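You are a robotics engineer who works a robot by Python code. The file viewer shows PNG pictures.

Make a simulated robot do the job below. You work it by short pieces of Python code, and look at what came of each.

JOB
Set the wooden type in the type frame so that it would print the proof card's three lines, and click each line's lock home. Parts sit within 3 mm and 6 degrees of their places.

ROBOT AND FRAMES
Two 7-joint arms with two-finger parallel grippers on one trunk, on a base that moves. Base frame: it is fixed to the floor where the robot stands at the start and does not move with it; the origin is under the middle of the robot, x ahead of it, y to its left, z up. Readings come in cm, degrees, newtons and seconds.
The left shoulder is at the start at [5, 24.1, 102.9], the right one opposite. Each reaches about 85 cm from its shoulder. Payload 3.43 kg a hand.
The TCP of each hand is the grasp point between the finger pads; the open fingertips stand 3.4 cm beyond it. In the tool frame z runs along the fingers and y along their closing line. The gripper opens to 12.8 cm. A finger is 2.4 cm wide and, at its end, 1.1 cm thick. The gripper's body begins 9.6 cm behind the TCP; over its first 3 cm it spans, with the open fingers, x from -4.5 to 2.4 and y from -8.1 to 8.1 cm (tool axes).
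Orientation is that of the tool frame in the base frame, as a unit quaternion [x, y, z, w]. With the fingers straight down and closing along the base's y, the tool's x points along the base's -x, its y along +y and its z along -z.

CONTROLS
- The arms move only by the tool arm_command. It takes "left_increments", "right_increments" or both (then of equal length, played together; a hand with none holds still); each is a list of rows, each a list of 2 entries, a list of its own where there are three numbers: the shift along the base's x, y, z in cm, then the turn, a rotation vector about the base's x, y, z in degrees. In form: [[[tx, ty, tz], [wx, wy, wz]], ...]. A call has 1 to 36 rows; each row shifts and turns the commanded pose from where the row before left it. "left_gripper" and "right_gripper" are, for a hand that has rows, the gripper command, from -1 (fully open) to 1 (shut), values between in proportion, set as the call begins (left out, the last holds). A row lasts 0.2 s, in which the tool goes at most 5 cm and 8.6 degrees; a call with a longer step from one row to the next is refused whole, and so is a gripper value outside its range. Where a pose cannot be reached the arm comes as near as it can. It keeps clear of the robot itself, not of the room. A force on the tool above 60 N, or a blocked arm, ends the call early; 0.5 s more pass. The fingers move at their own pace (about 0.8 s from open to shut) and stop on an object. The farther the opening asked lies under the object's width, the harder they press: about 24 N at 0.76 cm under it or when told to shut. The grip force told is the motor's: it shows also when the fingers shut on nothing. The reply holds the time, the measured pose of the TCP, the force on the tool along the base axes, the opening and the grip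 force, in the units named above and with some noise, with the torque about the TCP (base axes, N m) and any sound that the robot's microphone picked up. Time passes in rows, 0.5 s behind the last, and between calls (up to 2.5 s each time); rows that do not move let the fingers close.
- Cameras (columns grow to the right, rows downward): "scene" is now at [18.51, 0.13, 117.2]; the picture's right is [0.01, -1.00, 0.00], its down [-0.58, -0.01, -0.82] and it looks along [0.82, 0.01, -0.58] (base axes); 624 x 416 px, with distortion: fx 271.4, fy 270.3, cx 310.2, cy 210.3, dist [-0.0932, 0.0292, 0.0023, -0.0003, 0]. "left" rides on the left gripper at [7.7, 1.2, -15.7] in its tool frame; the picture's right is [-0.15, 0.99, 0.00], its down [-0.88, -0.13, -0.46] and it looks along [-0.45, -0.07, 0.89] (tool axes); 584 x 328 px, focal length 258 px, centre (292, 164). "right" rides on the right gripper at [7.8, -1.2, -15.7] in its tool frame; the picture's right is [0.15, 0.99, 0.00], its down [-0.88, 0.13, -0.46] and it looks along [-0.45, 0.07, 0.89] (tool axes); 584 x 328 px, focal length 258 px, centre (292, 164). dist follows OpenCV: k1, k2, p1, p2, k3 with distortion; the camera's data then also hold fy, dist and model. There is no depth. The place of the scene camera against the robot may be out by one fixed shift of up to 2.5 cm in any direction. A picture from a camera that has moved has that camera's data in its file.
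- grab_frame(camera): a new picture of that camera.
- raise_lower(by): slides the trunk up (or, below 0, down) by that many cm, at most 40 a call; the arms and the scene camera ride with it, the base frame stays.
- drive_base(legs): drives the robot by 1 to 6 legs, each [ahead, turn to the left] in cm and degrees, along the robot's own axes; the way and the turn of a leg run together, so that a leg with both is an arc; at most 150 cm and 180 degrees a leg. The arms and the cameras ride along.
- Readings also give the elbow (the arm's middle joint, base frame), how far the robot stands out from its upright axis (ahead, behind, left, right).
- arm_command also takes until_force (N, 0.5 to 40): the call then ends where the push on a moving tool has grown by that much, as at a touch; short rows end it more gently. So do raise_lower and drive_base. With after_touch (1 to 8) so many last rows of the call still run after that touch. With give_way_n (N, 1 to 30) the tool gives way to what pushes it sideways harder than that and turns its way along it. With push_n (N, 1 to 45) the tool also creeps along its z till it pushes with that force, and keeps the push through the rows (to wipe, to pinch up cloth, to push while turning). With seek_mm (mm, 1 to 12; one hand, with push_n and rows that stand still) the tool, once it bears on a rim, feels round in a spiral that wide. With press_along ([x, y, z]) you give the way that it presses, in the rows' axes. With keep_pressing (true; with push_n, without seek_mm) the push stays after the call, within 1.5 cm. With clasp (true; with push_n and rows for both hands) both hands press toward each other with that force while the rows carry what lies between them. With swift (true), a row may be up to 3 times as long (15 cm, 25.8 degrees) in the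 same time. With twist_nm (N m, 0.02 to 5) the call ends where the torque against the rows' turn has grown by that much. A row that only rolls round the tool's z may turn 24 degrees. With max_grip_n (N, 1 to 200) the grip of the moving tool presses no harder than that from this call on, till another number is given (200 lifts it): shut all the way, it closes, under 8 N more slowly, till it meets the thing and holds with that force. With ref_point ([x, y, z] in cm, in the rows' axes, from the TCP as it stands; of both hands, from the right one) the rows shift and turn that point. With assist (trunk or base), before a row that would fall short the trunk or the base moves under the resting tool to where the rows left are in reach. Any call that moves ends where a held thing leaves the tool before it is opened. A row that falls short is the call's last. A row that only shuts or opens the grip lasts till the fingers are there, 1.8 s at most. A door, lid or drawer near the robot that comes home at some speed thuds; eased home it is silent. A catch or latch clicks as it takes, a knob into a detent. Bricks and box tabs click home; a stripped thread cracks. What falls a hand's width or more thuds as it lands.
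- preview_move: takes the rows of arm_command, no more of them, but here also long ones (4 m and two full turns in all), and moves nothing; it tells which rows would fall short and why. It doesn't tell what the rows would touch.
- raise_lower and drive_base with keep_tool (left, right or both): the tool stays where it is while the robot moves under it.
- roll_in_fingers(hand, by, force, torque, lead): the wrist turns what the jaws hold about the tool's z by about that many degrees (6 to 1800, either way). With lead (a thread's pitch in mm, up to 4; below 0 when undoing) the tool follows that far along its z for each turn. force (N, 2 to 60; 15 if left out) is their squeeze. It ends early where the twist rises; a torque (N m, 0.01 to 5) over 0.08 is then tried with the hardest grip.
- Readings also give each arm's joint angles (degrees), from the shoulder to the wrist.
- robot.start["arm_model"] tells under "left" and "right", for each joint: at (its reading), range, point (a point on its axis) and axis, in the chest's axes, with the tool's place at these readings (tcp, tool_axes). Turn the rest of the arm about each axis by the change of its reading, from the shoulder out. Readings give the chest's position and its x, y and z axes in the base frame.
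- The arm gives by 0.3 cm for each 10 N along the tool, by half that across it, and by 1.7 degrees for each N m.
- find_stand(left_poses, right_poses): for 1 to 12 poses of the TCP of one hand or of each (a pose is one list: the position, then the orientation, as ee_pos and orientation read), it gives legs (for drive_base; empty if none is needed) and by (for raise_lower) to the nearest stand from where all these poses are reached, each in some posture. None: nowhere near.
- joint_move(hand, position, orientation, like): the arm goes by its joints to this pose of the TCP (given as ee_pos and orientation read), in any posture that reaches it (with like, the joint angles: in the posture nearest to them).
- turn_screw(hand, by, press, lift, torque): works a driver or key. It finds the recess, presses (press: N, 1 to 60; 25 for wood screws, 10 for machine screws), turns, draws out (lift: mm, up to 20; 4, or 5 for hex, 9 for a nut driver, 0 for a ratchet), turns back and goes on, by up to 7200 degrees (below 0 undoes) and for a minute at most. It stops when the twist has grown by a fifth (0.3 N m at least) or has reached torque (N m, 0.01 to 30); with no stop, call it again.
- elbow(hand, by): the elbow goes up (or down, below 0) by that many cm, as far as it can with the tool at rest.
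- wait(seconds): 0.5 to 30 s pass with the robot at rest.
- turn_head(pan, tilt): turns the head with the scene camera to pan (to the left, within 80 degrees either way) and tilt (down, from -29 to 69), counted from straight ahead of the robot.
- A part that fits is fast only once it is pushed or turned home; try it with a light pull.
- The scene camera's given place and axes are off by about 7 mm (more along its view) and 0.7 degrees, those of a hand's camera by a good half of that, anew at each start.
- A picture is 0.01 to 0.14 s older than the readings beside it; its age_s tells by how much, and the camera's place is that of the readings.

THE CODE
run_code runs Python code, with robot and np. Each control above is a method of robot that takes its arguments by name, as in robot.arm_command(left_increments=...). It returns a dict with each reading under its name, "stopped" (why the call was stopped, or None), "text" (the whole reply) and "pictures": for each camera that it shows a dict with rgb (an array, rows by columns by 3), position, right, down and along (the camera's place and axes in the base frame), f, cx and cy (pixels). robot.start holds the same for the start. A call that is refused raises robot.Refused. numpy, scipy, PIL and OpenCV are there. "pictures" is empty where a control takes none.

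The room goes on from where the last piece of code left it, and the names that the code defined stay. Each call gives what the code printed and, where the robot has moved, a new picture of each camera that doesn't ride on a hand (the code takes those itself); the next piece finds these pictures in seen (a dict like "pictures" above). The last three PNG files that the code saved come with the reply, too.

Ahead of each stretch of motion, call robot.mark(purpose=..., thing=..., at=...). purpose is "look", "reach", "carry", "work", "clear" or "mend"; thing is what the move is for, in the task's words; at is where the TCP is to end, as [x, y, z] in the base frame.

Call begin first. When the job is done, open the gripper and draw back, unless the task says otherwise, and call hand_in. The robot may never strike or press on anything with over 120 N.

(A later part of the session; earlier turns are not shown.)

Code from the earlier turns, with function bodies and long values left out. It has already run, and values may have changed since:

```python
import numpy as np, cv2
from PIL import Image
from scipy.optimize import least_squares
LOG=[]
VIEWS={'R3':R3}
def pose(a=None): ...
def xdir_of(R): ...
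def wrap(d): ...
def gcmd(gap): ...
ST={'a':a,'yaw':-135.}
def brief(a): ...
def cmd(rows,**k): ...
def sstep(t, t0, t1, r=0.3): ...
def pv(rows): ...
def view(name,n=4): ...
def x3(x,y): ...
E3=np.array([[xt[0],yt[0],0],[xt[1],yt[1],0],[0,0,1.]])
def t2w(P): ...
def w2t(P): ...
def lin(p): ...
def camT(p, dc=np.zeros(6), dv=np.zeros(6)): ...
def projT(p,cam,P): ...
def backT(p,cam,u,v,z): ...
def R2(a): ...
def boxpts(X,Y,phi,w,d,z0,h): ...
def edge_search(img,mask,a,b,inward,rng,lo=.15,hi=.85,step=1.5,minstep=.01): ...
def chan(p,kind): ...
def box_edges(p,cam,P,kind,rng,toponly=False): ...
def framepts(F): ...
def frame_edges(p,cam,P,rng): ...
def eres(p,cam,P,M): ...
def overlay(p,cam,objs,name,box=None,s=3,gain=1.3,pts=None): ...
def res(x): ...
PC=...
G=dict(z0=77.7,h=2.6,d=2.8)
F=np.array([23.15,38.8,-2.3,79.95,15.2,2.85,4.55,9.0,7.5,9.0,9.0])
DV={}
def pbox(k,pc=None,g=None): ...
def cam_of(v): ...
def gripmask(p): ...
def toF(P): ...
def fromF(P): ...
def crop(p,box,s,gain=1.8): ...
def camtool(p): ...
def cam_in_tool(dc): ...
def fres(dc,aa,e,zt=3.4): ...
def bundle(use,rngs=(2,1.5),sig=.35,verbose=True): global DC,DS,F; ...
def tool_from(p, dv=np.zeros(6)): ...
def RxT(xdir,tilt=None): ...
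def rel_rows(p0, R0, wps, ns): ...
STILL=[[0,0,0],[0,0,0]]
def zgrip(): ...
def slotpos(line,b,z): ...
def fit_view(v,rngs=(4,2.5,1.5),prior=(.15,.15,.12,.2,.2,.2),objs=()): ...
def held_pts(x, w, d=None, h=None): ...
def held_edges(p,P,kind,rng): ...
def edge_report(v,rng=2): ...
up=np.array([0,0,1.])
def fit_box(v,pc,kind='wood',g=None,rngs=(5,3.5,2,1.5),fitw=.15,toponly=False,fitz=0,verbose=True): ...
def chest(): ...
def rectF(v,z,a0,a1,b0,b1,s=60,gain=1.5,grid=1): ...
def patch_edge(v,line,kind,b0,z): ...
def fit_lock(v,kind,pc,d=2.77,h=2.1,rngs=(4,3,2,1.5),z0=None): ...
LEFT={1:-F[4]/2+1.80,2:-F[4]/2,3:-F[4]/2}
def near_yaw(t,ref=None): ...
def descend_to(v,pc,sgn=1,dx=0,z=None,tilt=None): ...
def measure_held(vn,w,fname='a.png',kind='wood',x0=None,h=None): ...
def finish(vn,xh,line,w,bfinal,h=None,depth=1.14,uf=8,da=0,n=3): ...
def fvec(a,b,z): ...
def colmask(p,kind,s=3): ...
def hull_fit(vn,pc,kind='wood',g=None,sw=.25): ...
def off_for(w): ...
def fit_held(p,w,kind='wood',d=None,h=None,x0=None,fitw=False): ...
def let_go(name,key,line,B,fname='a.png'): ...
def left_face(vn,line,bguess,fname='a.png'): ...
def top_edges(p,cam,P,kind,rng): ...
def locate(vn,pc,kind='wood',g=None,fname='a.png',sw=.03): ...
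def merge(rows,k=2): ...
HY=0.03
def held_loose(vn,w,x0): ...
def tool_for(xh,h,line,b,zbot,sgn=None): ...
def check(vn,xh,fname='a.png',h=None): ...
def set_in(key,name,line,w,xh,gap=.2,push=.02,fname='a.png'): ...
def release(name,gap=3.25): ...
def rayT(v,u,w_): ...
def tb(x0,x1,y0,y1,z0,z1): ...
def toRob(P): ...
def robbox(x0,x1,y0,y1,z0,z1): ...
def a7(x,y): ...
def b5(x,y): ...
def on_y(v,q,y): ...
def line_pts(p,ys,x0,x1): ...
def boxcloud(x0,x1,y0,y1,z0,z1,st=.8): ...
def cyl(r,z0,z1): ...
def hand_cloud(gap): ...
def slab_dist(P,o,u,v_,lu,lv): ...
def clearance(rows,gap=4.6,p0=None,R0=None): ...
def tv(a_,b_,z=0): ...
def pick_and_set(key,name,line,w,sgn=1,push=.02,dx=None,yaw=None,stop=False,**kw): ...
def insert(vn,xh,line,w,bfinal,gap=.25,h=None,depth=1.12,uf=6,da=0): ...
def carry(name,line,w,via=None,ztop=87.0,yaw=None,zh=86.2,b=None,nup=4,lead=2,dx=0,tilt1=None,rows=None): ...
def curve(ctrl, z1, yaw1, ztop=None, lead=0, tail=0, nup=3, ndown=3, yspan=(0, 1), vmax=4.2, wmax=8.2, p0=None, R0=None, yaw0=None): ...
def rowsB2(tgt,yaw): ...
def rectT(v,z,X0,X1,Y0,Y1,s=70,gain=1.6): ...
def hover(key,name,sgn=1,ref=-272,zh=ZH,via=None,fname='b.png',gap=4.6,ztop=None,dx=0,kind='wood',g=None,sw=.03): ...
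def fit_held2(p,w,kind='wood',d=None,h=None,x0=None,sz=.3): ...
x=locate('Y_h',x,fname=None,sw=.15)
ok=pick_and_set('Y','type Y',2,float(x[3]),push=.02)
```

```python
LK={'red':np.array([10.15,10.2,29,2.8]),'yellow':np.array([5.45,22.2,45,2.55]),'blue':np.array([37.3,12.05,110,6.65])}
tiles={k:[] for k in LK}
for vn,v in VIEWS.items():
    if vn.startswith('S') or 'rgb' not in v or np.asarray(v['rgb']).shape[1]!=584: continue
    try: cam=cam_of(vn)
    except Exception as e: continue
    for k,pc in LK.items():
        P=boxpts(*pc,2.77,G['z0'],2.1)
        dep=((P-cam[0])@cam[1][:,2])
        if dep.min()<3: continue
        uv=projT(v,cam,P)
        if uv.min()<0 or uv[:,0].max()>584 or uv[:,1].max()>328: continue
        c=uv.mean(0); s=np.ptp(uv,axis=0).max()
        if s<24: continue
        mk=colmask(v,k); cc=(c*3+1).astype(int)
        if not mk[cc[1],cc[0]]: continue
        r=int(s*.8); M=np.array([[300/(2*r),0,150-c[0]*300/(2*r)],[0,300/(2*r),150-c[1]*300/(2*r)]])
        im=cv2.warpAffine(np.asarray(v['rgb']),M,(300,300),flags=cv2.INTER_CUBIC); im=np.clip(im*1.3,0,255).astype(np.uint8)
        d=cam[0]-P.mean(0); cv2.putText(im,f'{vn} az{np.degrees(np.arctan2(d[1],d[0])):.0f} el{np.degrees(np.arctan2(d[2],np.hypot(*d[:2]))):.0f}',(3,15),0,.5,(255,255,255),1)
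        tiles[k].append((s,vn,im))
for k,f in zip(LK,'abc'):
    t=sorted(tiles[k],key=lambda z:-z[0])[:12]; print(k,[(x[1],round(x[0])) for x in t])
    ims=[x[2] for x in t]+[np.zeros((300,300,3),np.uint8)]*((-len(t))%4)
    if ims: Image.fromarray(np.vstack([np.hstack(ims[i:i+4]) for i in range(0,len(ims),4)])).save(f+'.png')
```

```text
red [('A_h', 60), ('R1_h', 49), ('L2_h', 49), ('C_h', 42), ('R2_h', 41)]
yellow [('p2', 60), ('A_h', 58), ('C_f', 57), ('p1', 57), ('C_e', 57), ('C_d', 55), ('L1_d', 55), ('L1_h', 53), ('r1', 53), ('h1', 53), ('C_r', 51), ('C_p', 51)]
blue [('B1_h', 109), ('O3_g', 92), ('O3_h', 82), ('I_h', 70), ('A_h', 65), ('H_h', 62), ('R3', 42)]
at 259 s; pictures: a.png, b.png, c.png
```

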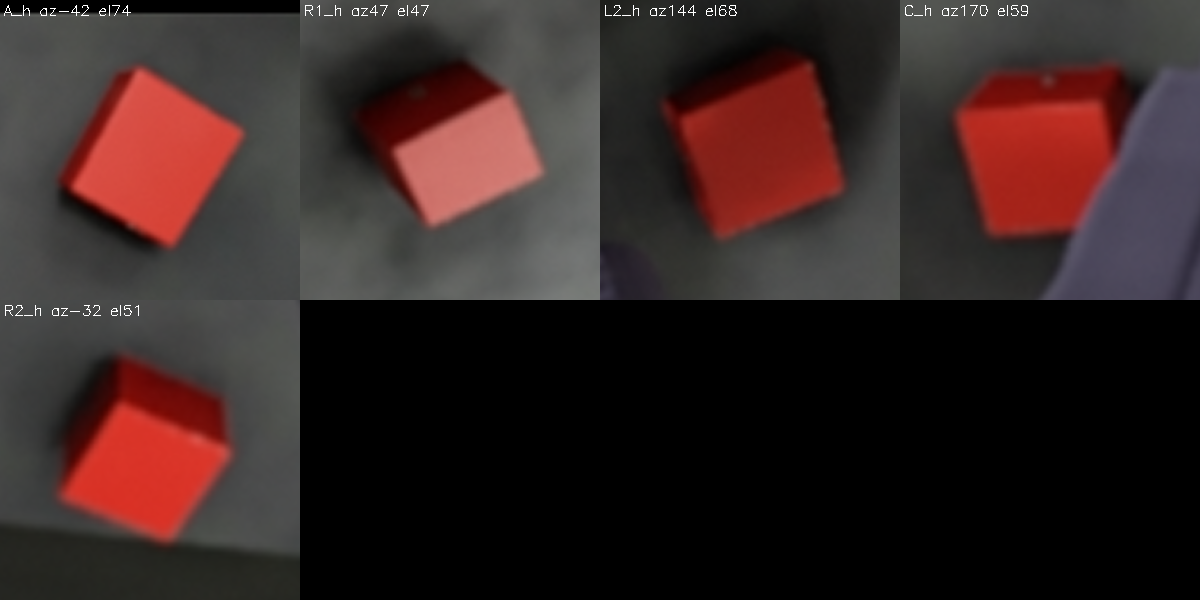

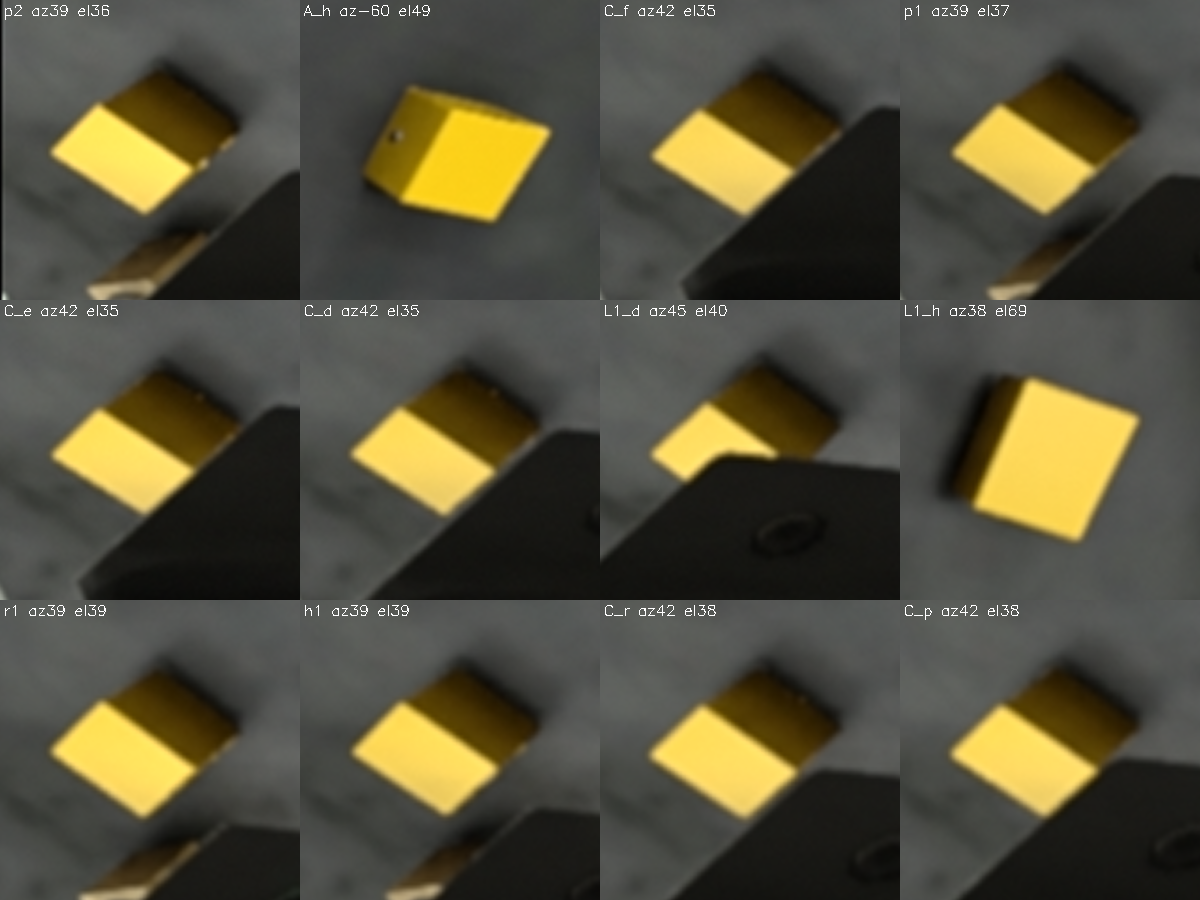

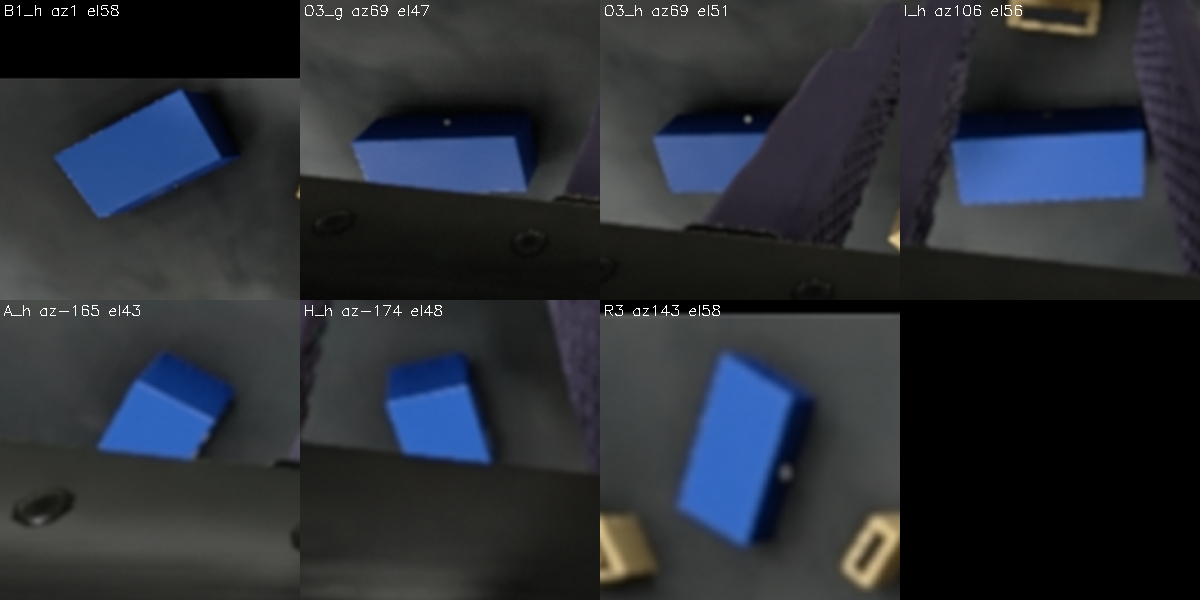

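```python
LK['yellow'][2]=135
def joint_lock(kind,vs,pc,d=2.77,h=2.1):
    xs=[]
    for v in vs:
        try: x=hull_fit(v,pc,kind,dict(z0=G['z0'],h=h,d=d),sw=.1) if v not in SKIP else np.array(pc)
        except Exception as e: x=np.array(pc)
        xs.append(x[:3])
    y=np.r_[pc[3],d,h,np.ravel(xs)]; y0=y.copy()
    B=lambda y,i:boxpts(*y[3+3*i:6+3*i],y[0],y[1],G['z0'],y[2])
    for rng in(2.5,1.8,1.2,1.0):
        ms=[np.array(top_edges(VIEWS[v],cam_of(v),B(y,i),kind,rng)+[e for e in box_edges(VIEWS[v],cam_of(v),B(y,i),kind,rng) if e[1]>3]) for i,v in enumerate(vs)]
        def res(y):
            r=np.concatenate([eres(VIEWS[v],cam_of(v),B(y,i),ms[i]) for i,v in enumerate(vs)])/.3
            return np.r_[r*np.sqrt(np.log1p(r*r+1e-9)/(r*r+1e-9))*.6,(y-y0)/np.r_[.3,.3,.3,[.4,.4,5]*len(vs)]]
        y=least_squares(res,y).x
    print(kind,'w,d,h',y[:3].round(3)); print(y[3:].reshape(-1,3).round(2),[np.median(np.abs(eres(VIEWS[v],cam_of(v),B(y,i),ms[i]))).round(2) for i,v in enumerate(vs)])
    ims=[]
    for i,v in enumerate(vs):
        c=projT(VIEWS[v],cam_of(v),B(y,i)).mean(0).astype(int); r=40 if kind!='blue' else 65
        c=np.clip(c,r,[584-r,328-r]); im=overlay(VIEWS[v],cam_of(v),[B(y,i)],None,(c[0]-r,c[1]-r,c[0]+r,c[1]+r),4,1.3,pts=ms[i][:,3:5]); ims.append(cv2.resize(im,(320,320)))
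    return y,np.hstack(ims+[np.zeros((320,320,3),np.uint8)]*(4-len(ims)))
SKIP=set()
yr,i1=joint_lock('red',['A_h','R1_h','L2_h','R2_h'],LK['red'])
yy,i2=joint_lock('yellow',['A_h','L1_h','r1','h1'],LK['yellow'])
yb,i3=joint_lock('blue',['B1_h','I_h','R3'],LK['blue'])
Image.fromarray(np.vstack([i1,i2,i3])).save('a.png')
```

```text
hull [10.31 10.28 28.34  2.71  0.36] rms 0.47
hull [10.44 10.4  24.71  2.69 -0.69] rms 1.1
hull [10.13 10.41 27.5   2.67  0.8 ] rms 0.43
hull [10.24 10.32 28.14  2.78  0.21] rms 0.27
red w,d,h [2.855 2.745 1.955]
[[10.3  10.26 29.33]
 [10.39 10.29 29.34]
 [10.16 10.39 29.39]
 [10.3  10.25 29.36]] [np.float64(0.08), np.float64(0.06), np.float64(0.14), np.float64(0.05)]
hull [5.4200e+00 2.2350e+01 1.3516e+02 2.6300e+00 6.0000e-02] rms 0.57
hull [  5.42  22.39 133.74   2.43   0.35] rms 0.7
hull [  5.35  22.37 138.63   2.39   0.16] rms 0.68
hull [5.4100e+00 2.2440e+01 1.3894e+02 2.3700e+00 5.0000e-02] rms 0.72
yellow w,d,h [2.606 2.769 1.891]
[[  5.38  22.37 133.7 ]
 [  5.44  22.39 133.8 ]
 [  5.37  22.4  134.37]
 [  5.43  22.46 134.28]] [np.float64(0.07), np.float64(0.1), np.float64(0.08), np.float64(0.05)]
hull [ 37.28  11.88 110.12   6.49   0.58] rms 0.6
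hull [ 37.37  11.81 108.07   6.68  -0.87] rms 1.11
hull [ 37.48  11.87 108.69   6.77  -0.14] rms 0.57
blue w,d,h [6.781 2.79  1.714]
[[ 37.1   11.87 109.51]
 [ 37.37  11.7  109.5 ]
 [ 37.5   11.88 109.64]] [np.float64(0.07), np.float64(0.08), np.float64(0.06)]
at 259 s; pictures: a.png
```

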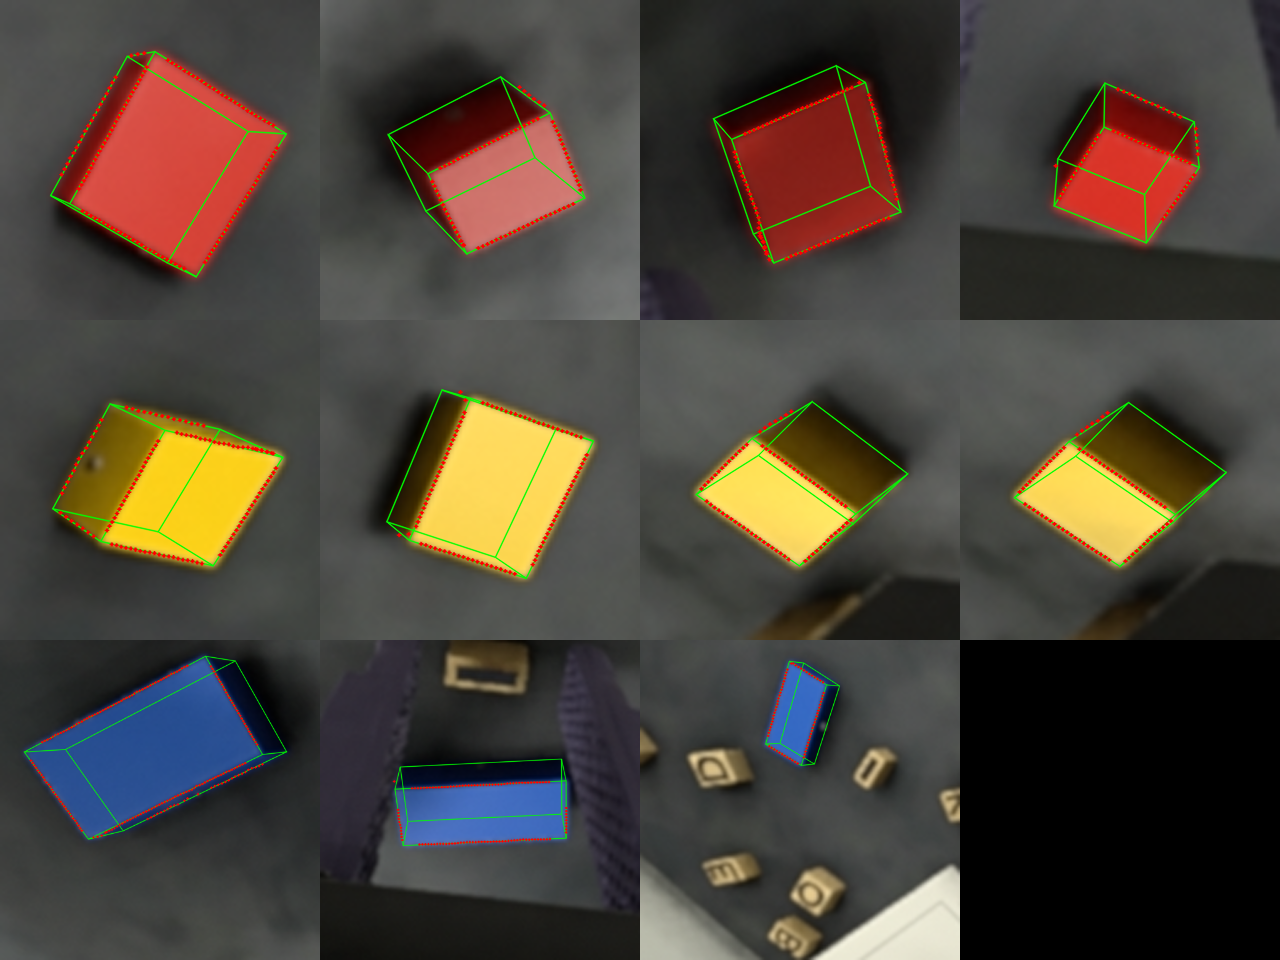

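```python
GL=dict(z0=G['z0'],h=1.95,d=2.77)
PC['red']=np.array([10.3,10.28,29.3,2.85]); PC['yellow']=np.array([5.42,22.4,-46.1,2.60]); PC['blue']=np.array([37.33,11.85,-70.5,6.75])
x=hover('red','red lock',dx=0.05,ref=-272,ztop=85.8,kind='red',g=GL,gap=4.8)
```

```text
preview 11 every row is in reach
clearance card, lantern card, back wall, left wall [10.4 28.1 29.2  9.5] at rows [ 0 11  0  0]
t=261.4 stop=None T=[10.24 10.23] z=85.52 xdir=-240.8 lean=0.5 F=[0.1, -0.2, -0.3] M=[-0.04, 0.01, -0.01] gap=4.79 grip=0.0 q=[69.8, 106.2, -110.5, 140.5, -119.7, 61.1, -22.8] elb=[ 11. -16.],125
  >> right joints allow a turn about the tool's z of: [200.0, -150.0]
hull [10.49 10.33 28.01  2.81  0.19] rms 0.49
fit [10.42 10.32 29.5   2.85] 87 edges 5 med 0.09 moved [0.12 0.04 0.2 ]
at 261 s; pictures: scene, b.png
```

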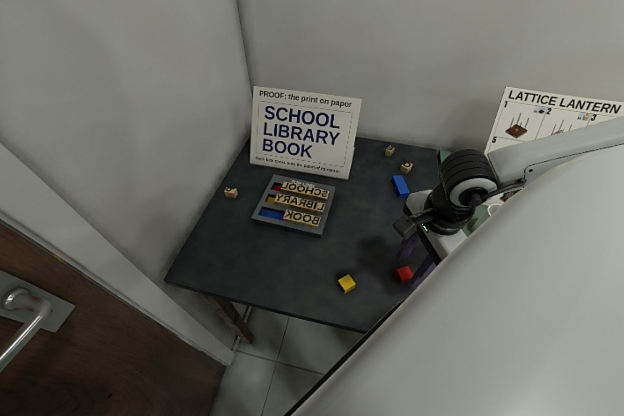

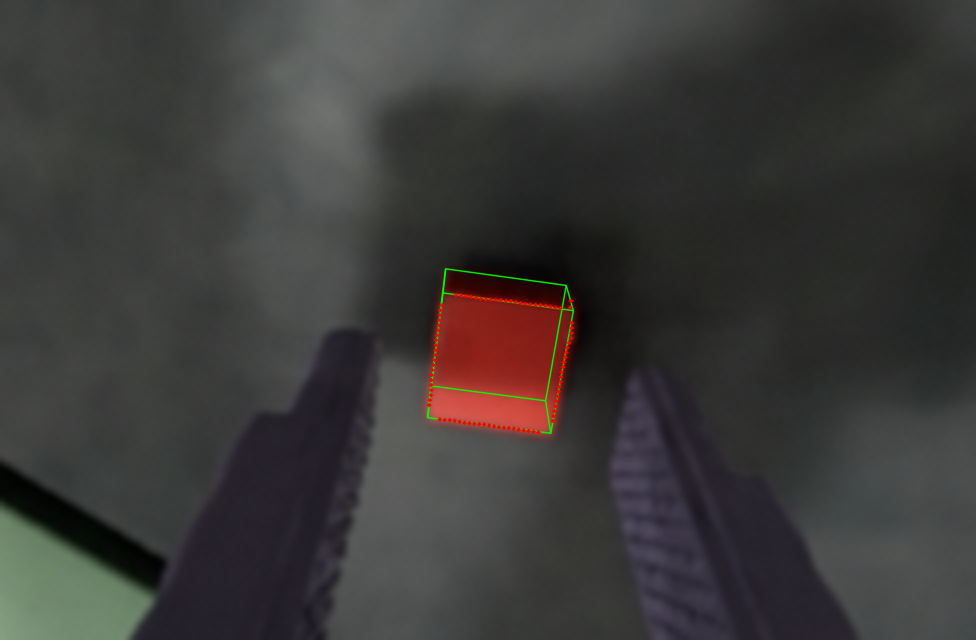

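```python
PC['red']=x; ST['sgn']=1
def lock_pick(key,line,w,dx,**kw):
    descend_to(key+'_h',PC[key],sgn=1,dx=dx,z=82.55); ST['zg']=pose()[0][2]
    if not 82.44<ST['zg']<82.72: print('grip height off',ST['zg']); return None
    carry(key+' lock',line,w,dx=dx,yaw=F[2]-270,b=LEFT[line]+w/2+.3,**kw)
    ztop_=ST['zg']-(G['z0']+GL['h'])
    xh=measure_held(key+'_p',w,kind=key,x0=[-dx,HY,ztop_+.01,0.1,0],fname='c.png',h=GL['h']); ST['xh']=xh; return xh
xh=lock_pick('red',1,2.85,.05,ztop=86.5)
```

```text
correction [ 0.03  0.05 -2.98] [-0.3  0.3  0.3]
t=262.4 stop=None T=[10.25 10.13] z=82.49 xdir=-240.3 lean=0.5 F=[0.0, -0.6, -0.5] M=[0.01, 0.0, 0.03] gap=4.79 grip=0.1 q=[67.5, 100.8, -114.0, 136.4, -124.0, 57.1, -19.3] elb=[ 13. -14.],123
  >> right joints allow a turn about the tool's z of: [200.0, -150.0]
preview 15 every row is in reach
clearance card, lantern card, back wall, left wall [ 7.2 28.4 24.5  7.1] at rows [14  0 13 13]
t=266.2 stop=None T=[28.41 45.59] z=86.31 xdir=-272.2 lean=0.3 F=[-0.5, 0.9, 0.2] M=[0.0, -0.06, -0.01] gap=2.71 grip=23.7 q=[79.2, 36.7, -96.1, 55.3, -90.2, 74.7, -13.4] elb=[18. 18.],118
  >> right joints allow a turn about the tool's z of: [180.0, -150.0]
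view red_p [ 0.14 -0.1  -0.04  0.    0.    0.11] 97 med 0.08
held [-0.09  0.02  2.78  0.08  0.42  2.85] 92 0.29
bottom a 4.47 b 5.7 8.56 z-top 1.97 yaw 0.0
at 266 s; pictures: scene, c.png
```

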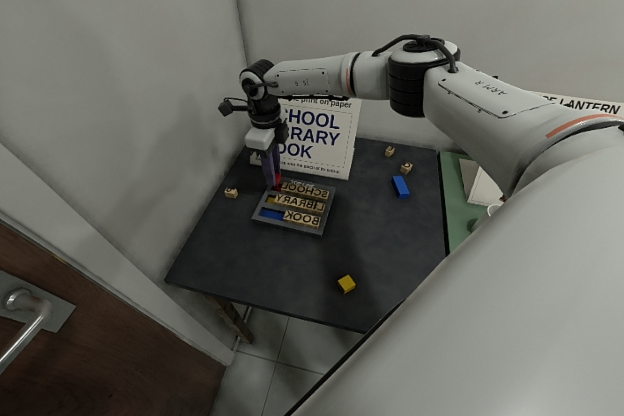

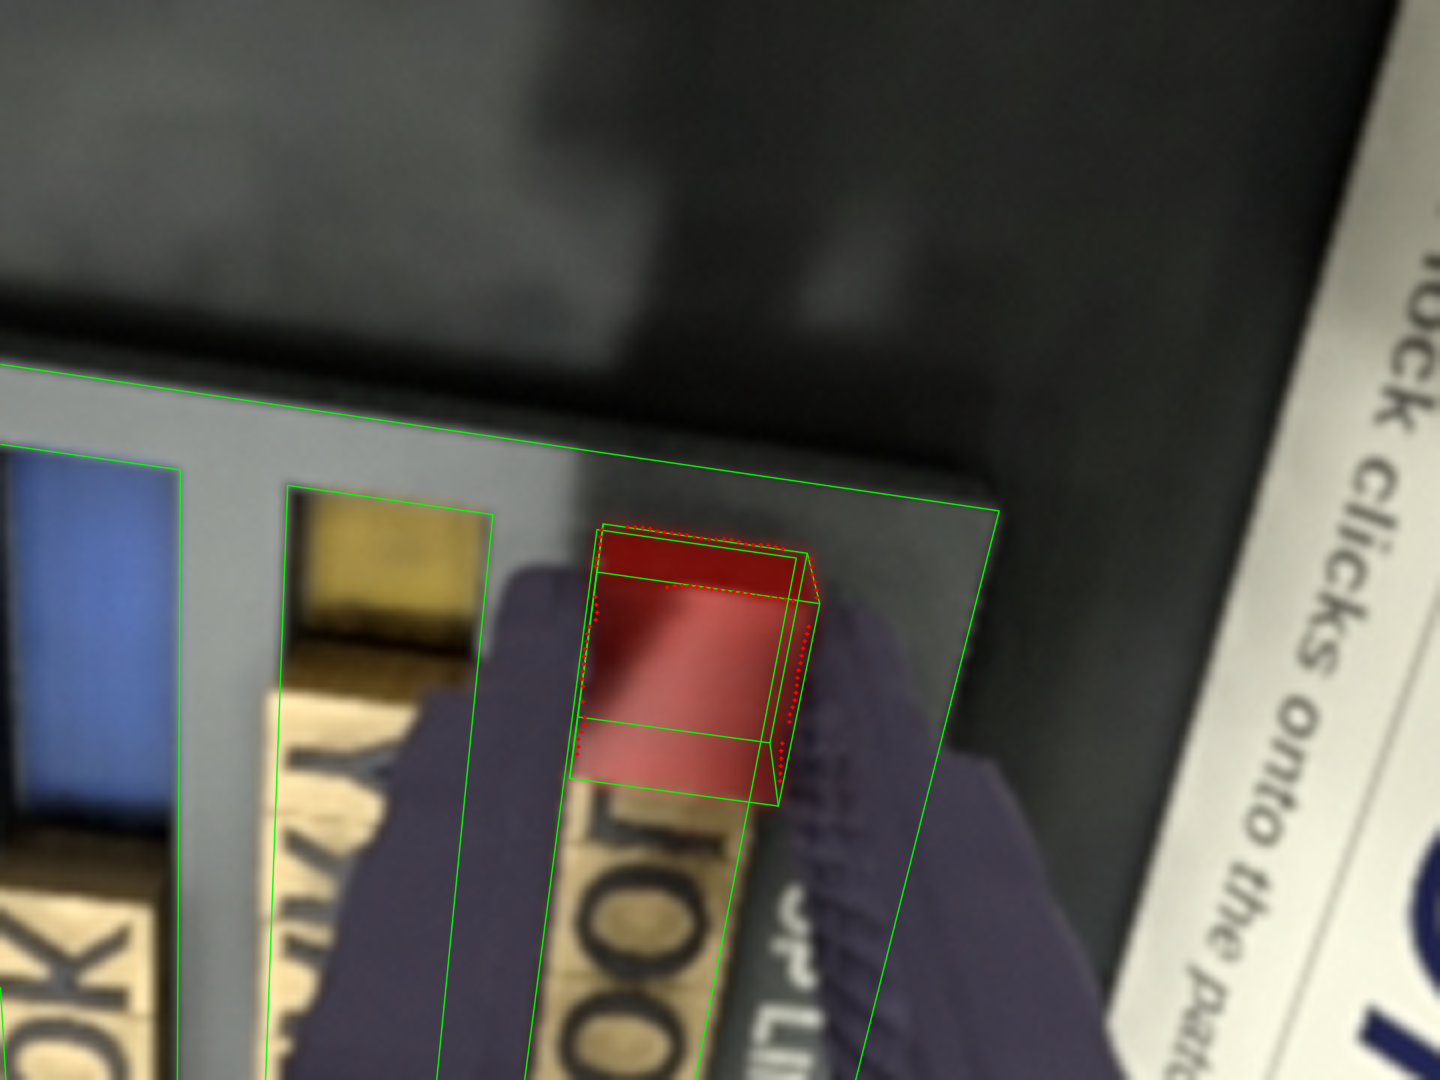

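```python
def lock_insert(key,line,w,xh,g1=.3,g2=.05,uf=6,depth=1.0):
    vn=key+'_p'; h=GL['h']; pt,Rt=tool_from(VIEWS[vn],DV[vn])
    p1,Rr=tool_for(xh,h,line,LEFT[line]+g1+w/2,F[3]); p2,_=tool_for(xh,h,line,LEFT[line]+g2+w/2,F[3])
    rows=rel_rows(pt,Rt,[(p1+up*1.25,Rr),((p1+p2)/2+up*.6,Rr),(p2+up*.2,Rr),(p2-up*.2,Rr),(p2-up*depth,Rr)],[2,2,2,2,3])
    a=cmd(rows,until_force=uf); print(a['text'][:0], [l for l in a['text'].split('\n') if 'sound' in l or 'click' in l or 'stop' in l])
    B=check(key+'_d',xh,'a.png',h=h); print('force a,b,z',(R2(F[2]).T@E3.T@np.array(a['right_force'])).round(1)); return B
xw,_=fit_held(VIEWS['red_p'],2.85,'red',x0=xh[:5],h=GL['h'],fitw=True)
B=lock_insert('red',1,2.85,xh)
```

```text
held [-0.11  0.02  2.79  0.09  0.73  2.87] 117 0.17
t=268.7 stop=None T=[28.39 44.83] z=83.37 xdir=-272.6 lean=0.3 F=[0.4, 1.4, 2.3] M=[0.01, 0.04, 0.02] gap=2.71 grip=23.8 q=[76.1, 36.4, -96.2, 53.4, -90.2, 71.8, -14.4] elb=[19. 18.],116
  >> right joints allow a turn about the tool's z of: [180.0, -150.0]
  >> heard: snap
 []
view red_d [-0.06 -0.05  0.01  0.07 -0.08  0.01] 99 med 0.09
bottom a 4.52 b 4.91 7.76 z-top -0.98 yaw -0.5
force a,b,z [-0.2  1.4  2.3]
at 269 s; pictures: scene, a.png
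```

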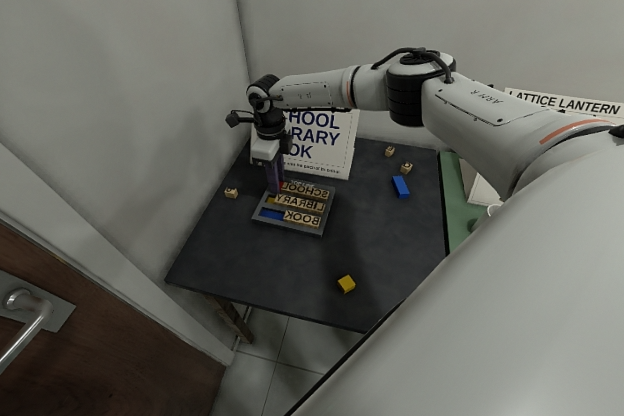

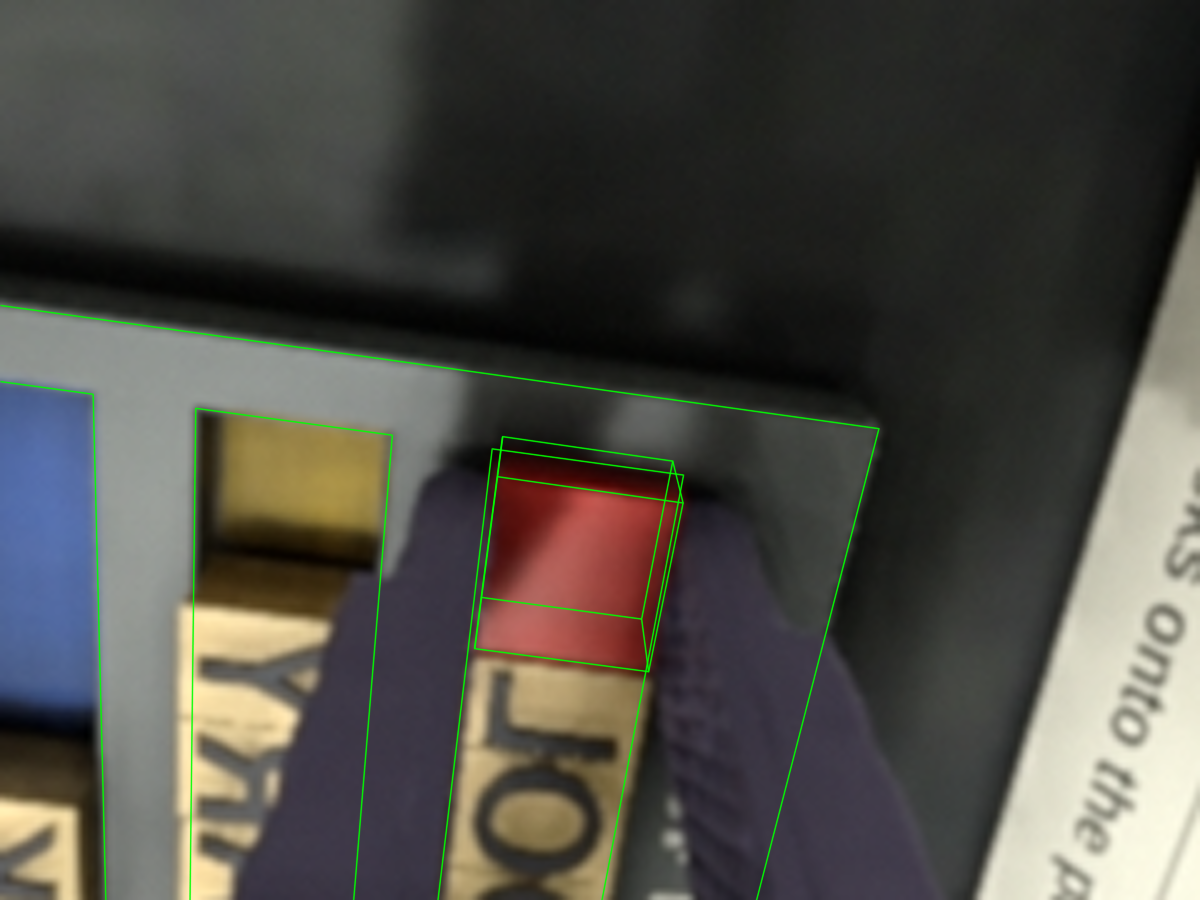

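```python
p,_=pose(); robot.mark(purpose='work',thing='red lock: press home and try it',at=(p+[0,0,-.15]).round(1).tolist())
a=cmd([[[0,0,-.15],[0,0,0]]]*3,until_force=10)
print(a['text'])
B=check('red_e',xh,'a.png',h=GL['h'])
```

```text
t=269.5 stop=None T=[28.37 44.85] z=83.33 xdir=-272.7 lean=0.3 F=[1.4, 2.5, 9.1] M=[-0.04, -0.05, 0.01] gap=2.71 grip=23.2 q=[76.0, 36.4, -96.2, 53.6, -90.5, 71.5, -14.1] elb=[18. 18.],116
  >> right joints allow a turn about the tool's z of: [180.0, -150.0]
  >> heard: pop
time_s: 269.5
left_ee_pos: [29.75, 36.72, 52.31]
left_orientation: [0.82, -0.527, 0.053, -0.216]
left_force: [-0.3, 0.1, 1.1]
left_torque: [-0.03, -0.01, 0.01]
left_finger_gap: 12.82
left_grasp_force: 0.1
left_joint angles: [-49.1, 6.4, 6.9, 73.6, -84.7, 5.1, 167.2]
left_elbow: [16.34, 19.71, 101.03]
right_ee_pos: [113.05, 13.0, 83.33]
right_orientation: [0.831, 0.556, 0.002, -0.001]
right_force: [1.4, 2.5, 9.1]
right_torque: [-0.04, -0.05, 0.01]
right_finger_gap: 2.71
right_grasp_force: 23.2
right_joint angles: [76.0, 36.4, -96.2, 53.6, -90.5, 71.5, -14.1]
right_elbow: [94.46, -8.76, 116.0]
right joints allow a turn about the tool's z of: [180.0, -150.0]
trunk travel left (down, up): [-39.9, 0.2]
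robot x, y, heading: [46.0, 6.92, 35.6]
stands out: [66.2, 28.0, 37.9, 46.9]
chest position: [46.16, 6.87, 122.86]
chest axes: [[0.8135, 0.5816, 0.0006], [-0.5816, 0.8135, -0.0006], [-0.0009, 0.0001, 1.0]]
head pan, tilt: [-42.1, 52.1]
heard: pop
view red_e [ 0.02 -0.11  0.04  0.05 -0.04  0.1 ] 95 med 0.07
bottom a 4.52 b 4.95 7.8 z-top -1.02 yaw -0.5
at 270 s; pictures: scene, a.png
```

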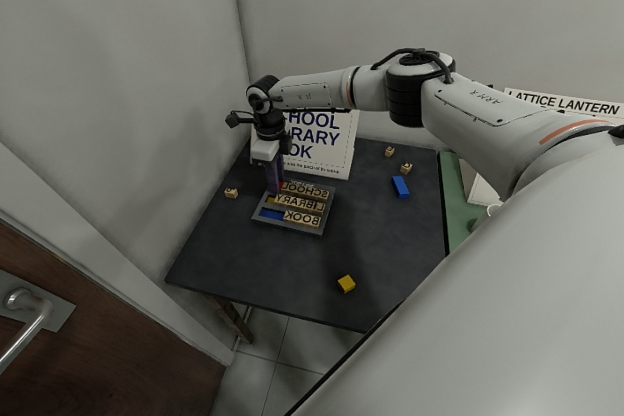

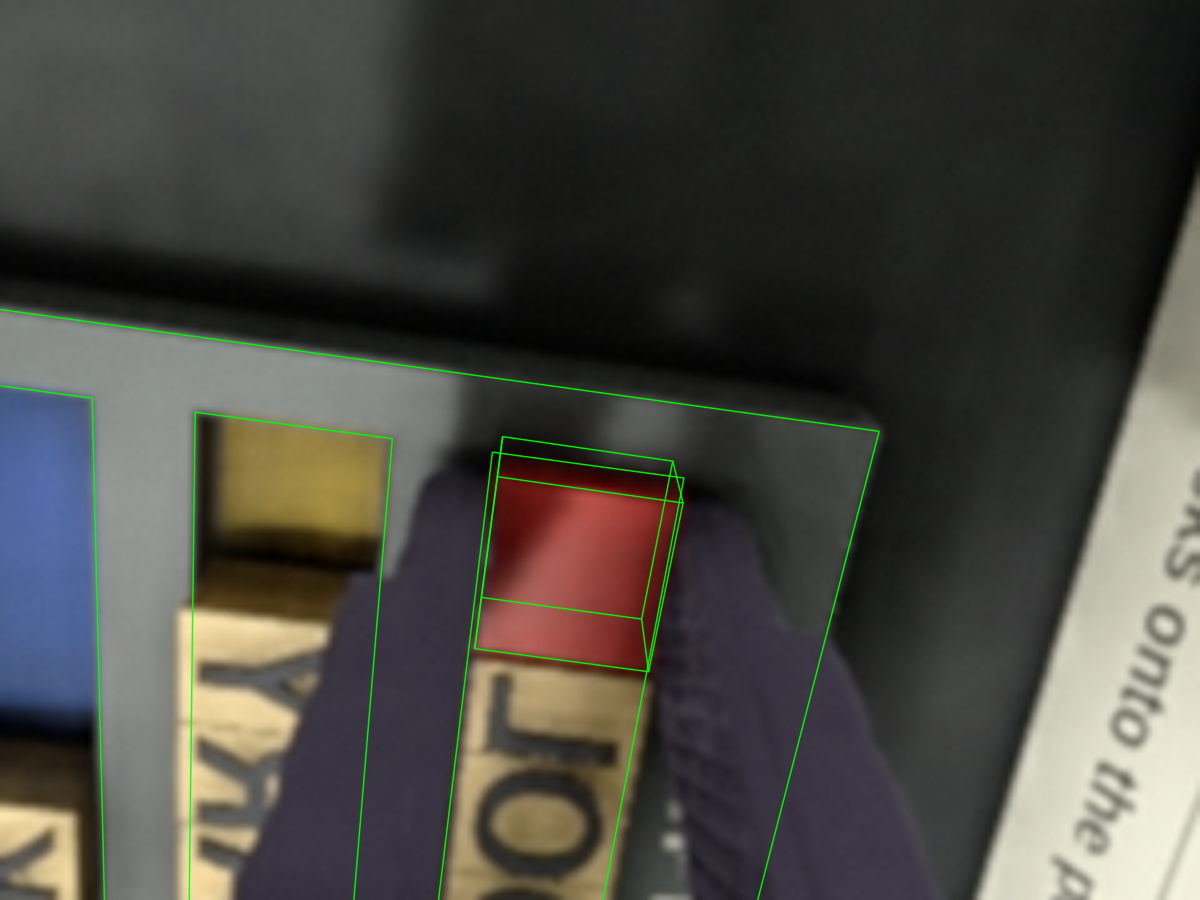

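```python
for a_ in LOG:
    for l in a_['text'].split('\n'):
        if 'heard' in l: print(a_['time_s'],l)
a=cmd([[[0,0,.14],[0,0,0]]]*2)
print(a['right_ee_pos'])
```

```text
268.7 heard: snap
269.5 heard: pop
t=270.3 stop=None T=[28.43 44.8 ] z=83.33 xdir=-272.5 lean=0.3 F=[0.8, 1.1, 2.7] M=[0.03, -0.09, 0.02] gap=2.71 grip=23.1 q=[76.0, 36.7, -96.2, 54.2, -90.6, 71.5, -13.9] elb=[19. 18.],116
  >> right joints allow a turn about the tool's z of: [180.0, -150.0]
[113.09, 12.94, 83.33]
at 270 s; pictures: scene
```

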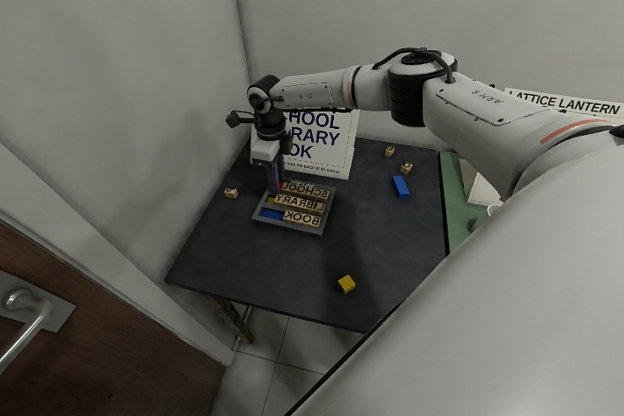

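```python
a=cmd([[[0,0,.1],[0,0,0]]]*3+[STILL]*2)
B=check('red_f',xh,'a.png',h=GL['h'])
```

```text
t=271.4 stop=None T=[28.45 44.76] z=83.33 xdir=-272.7 lean=0.4 F=[-0.1, 2.2, 0.1] M=[0.03, 0.0, -0.03] gap=2.71 grip=23.8 q=[76.0, 36.7, -96.2, 54.0, -90.4, 71.7, -14.1] elb=[19. 18.],116
  >> left_mean force: [-0.24, -0.01, 0.05]
  >> right_mean force: [0.91, 1.71, 0.1]
  >> right joints allow a turn about the tool's z of: [180.0, -150.0]
view red_f [ 0.07 -0.06 -0.    0.06  0.02  0.06] 98 med 0.08
bottom a 4.5 b 4.81 7.66 z-top -1.01 yaw -0.5
at 271 s; pictures: scene, a.png
```

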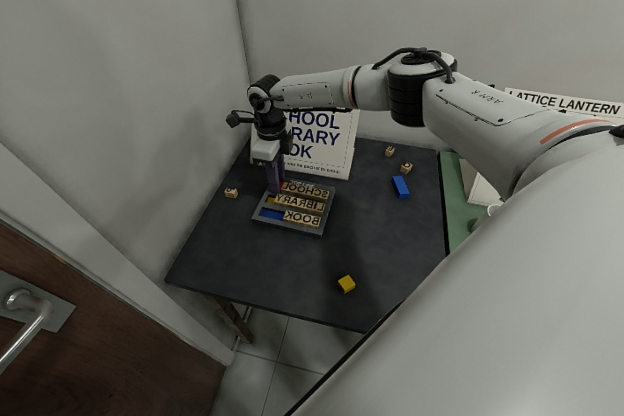

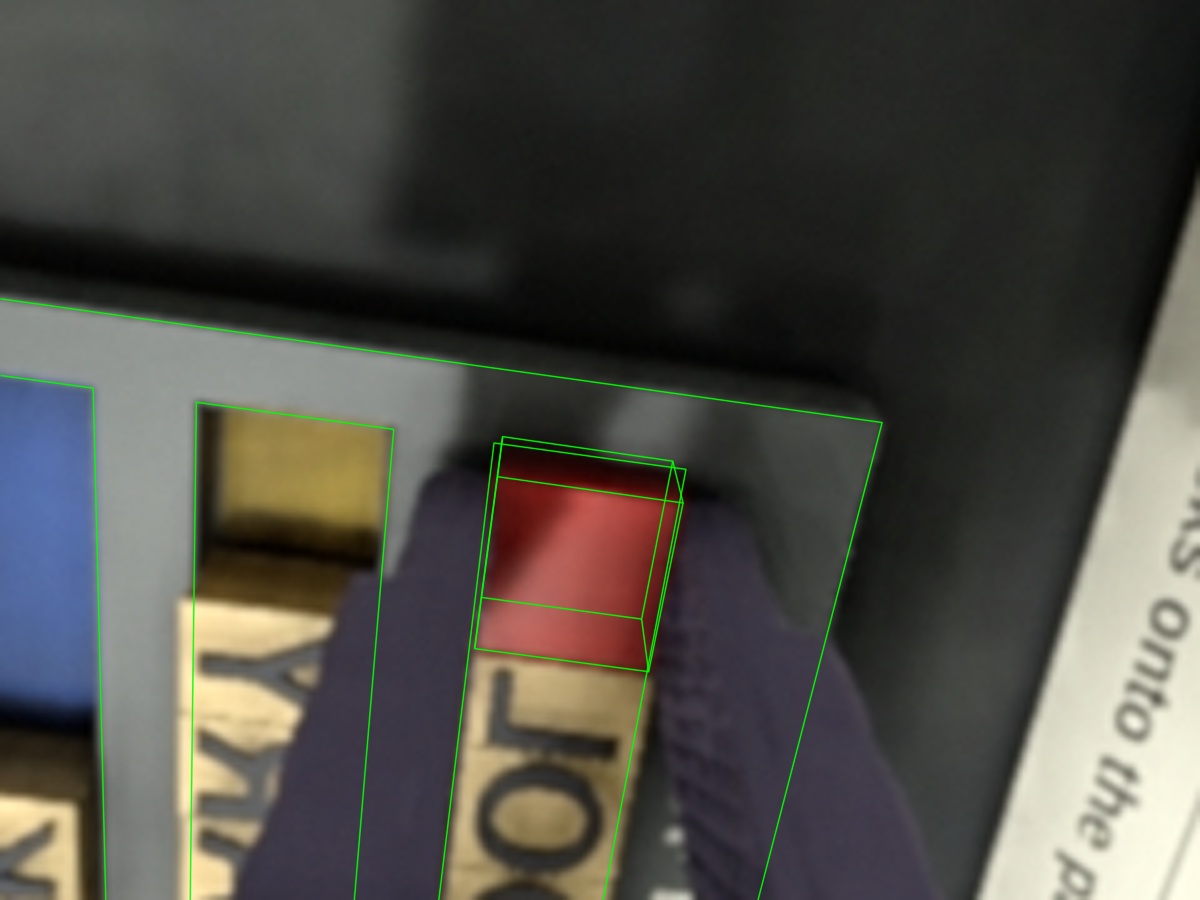

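```python
a=cmd([[[0,0,.1],[0,0,0]]]*4+[STILL]*2,until_force=3)
B=check('red_g',xh,None,h=GL['h'])
```

```text
t=272.8 stop=None T=[28.42 44.78] z=83.76 xdir=-272.7 lean=0.4 F=[-0.5, 0.1, -0.9] M=[0.01, 0.05, 0.0] gap=2.71 grip=23.4 q=[77.9, 36.8, -98.9, 54.4, -88.3, 71.4, -14.0] elb=[19. 18.],117
  >> left_mean force: [-0.12, -0.33, -0.2]
  >> right_mean force: [-0.13, 0.57, -0.78]
  >> right joints allow a turn about the tool's z of: [180.0, -150.0]
view red_g [ 0.1  -0.02 -0.    0.    0.03  0.03] 92 med 0.07
bottom a 4.53 b 4.84 7.69 z-top -0.56 yaw -0.5
at 273 s; pictures: scene
```

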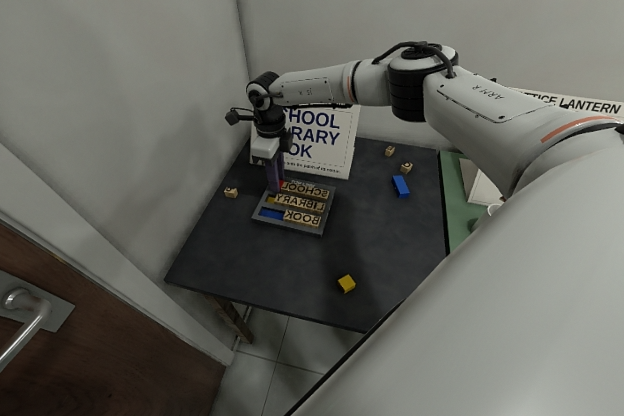

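```python
p,_=pose(); robot.mark(purpose='mend',thing='red lock: lift clear and press home again',at=(p+[0,0,-.43]).round(1).tolist())
a=cmd([[fvec(0,.04,.35),[0,0,.15]],[fvec(0,.05,.45),[0,0,.15]],[fvec(0,.02,.3),[0,0,.1]]])
xh2=measure_held('red_p2',2.85,kind='red',x0=xh[:5],fname='a.png',h=GL['h'])
Image.fromarray(rectF('red_p2',80.48,2,7,-3,9,70,1.3)).save('b.png')
```

```text
t=273.9 stop=None T=[28.5  44.93] z=84.88 xdir=-272.2 lean=0.3 F=[-0.6, 0.5, 0.4] M=[0.0, 0.0, 0.02] gap=2.71 grip=23.6 q=[79.0, 37.2, -98.7, 55.2, -88.3, 72.6, -14.2] elb=[19. 18.],117
  >> right joints allow a turn about the tool's z of: [180.0, -150.0]
view red_p2 [ 0.03 -0.01  0.   -0.02 -0.05  0.06] 102 med 0.09
held [-0.11  0.02  2.8   0.04  0.31  2.85] 91 0.12
bottom a 4.61 b 4.9 7.75 z-top 0.5 yaw 0.1
at 274 s; pictures: scene, a.png, b.png
```

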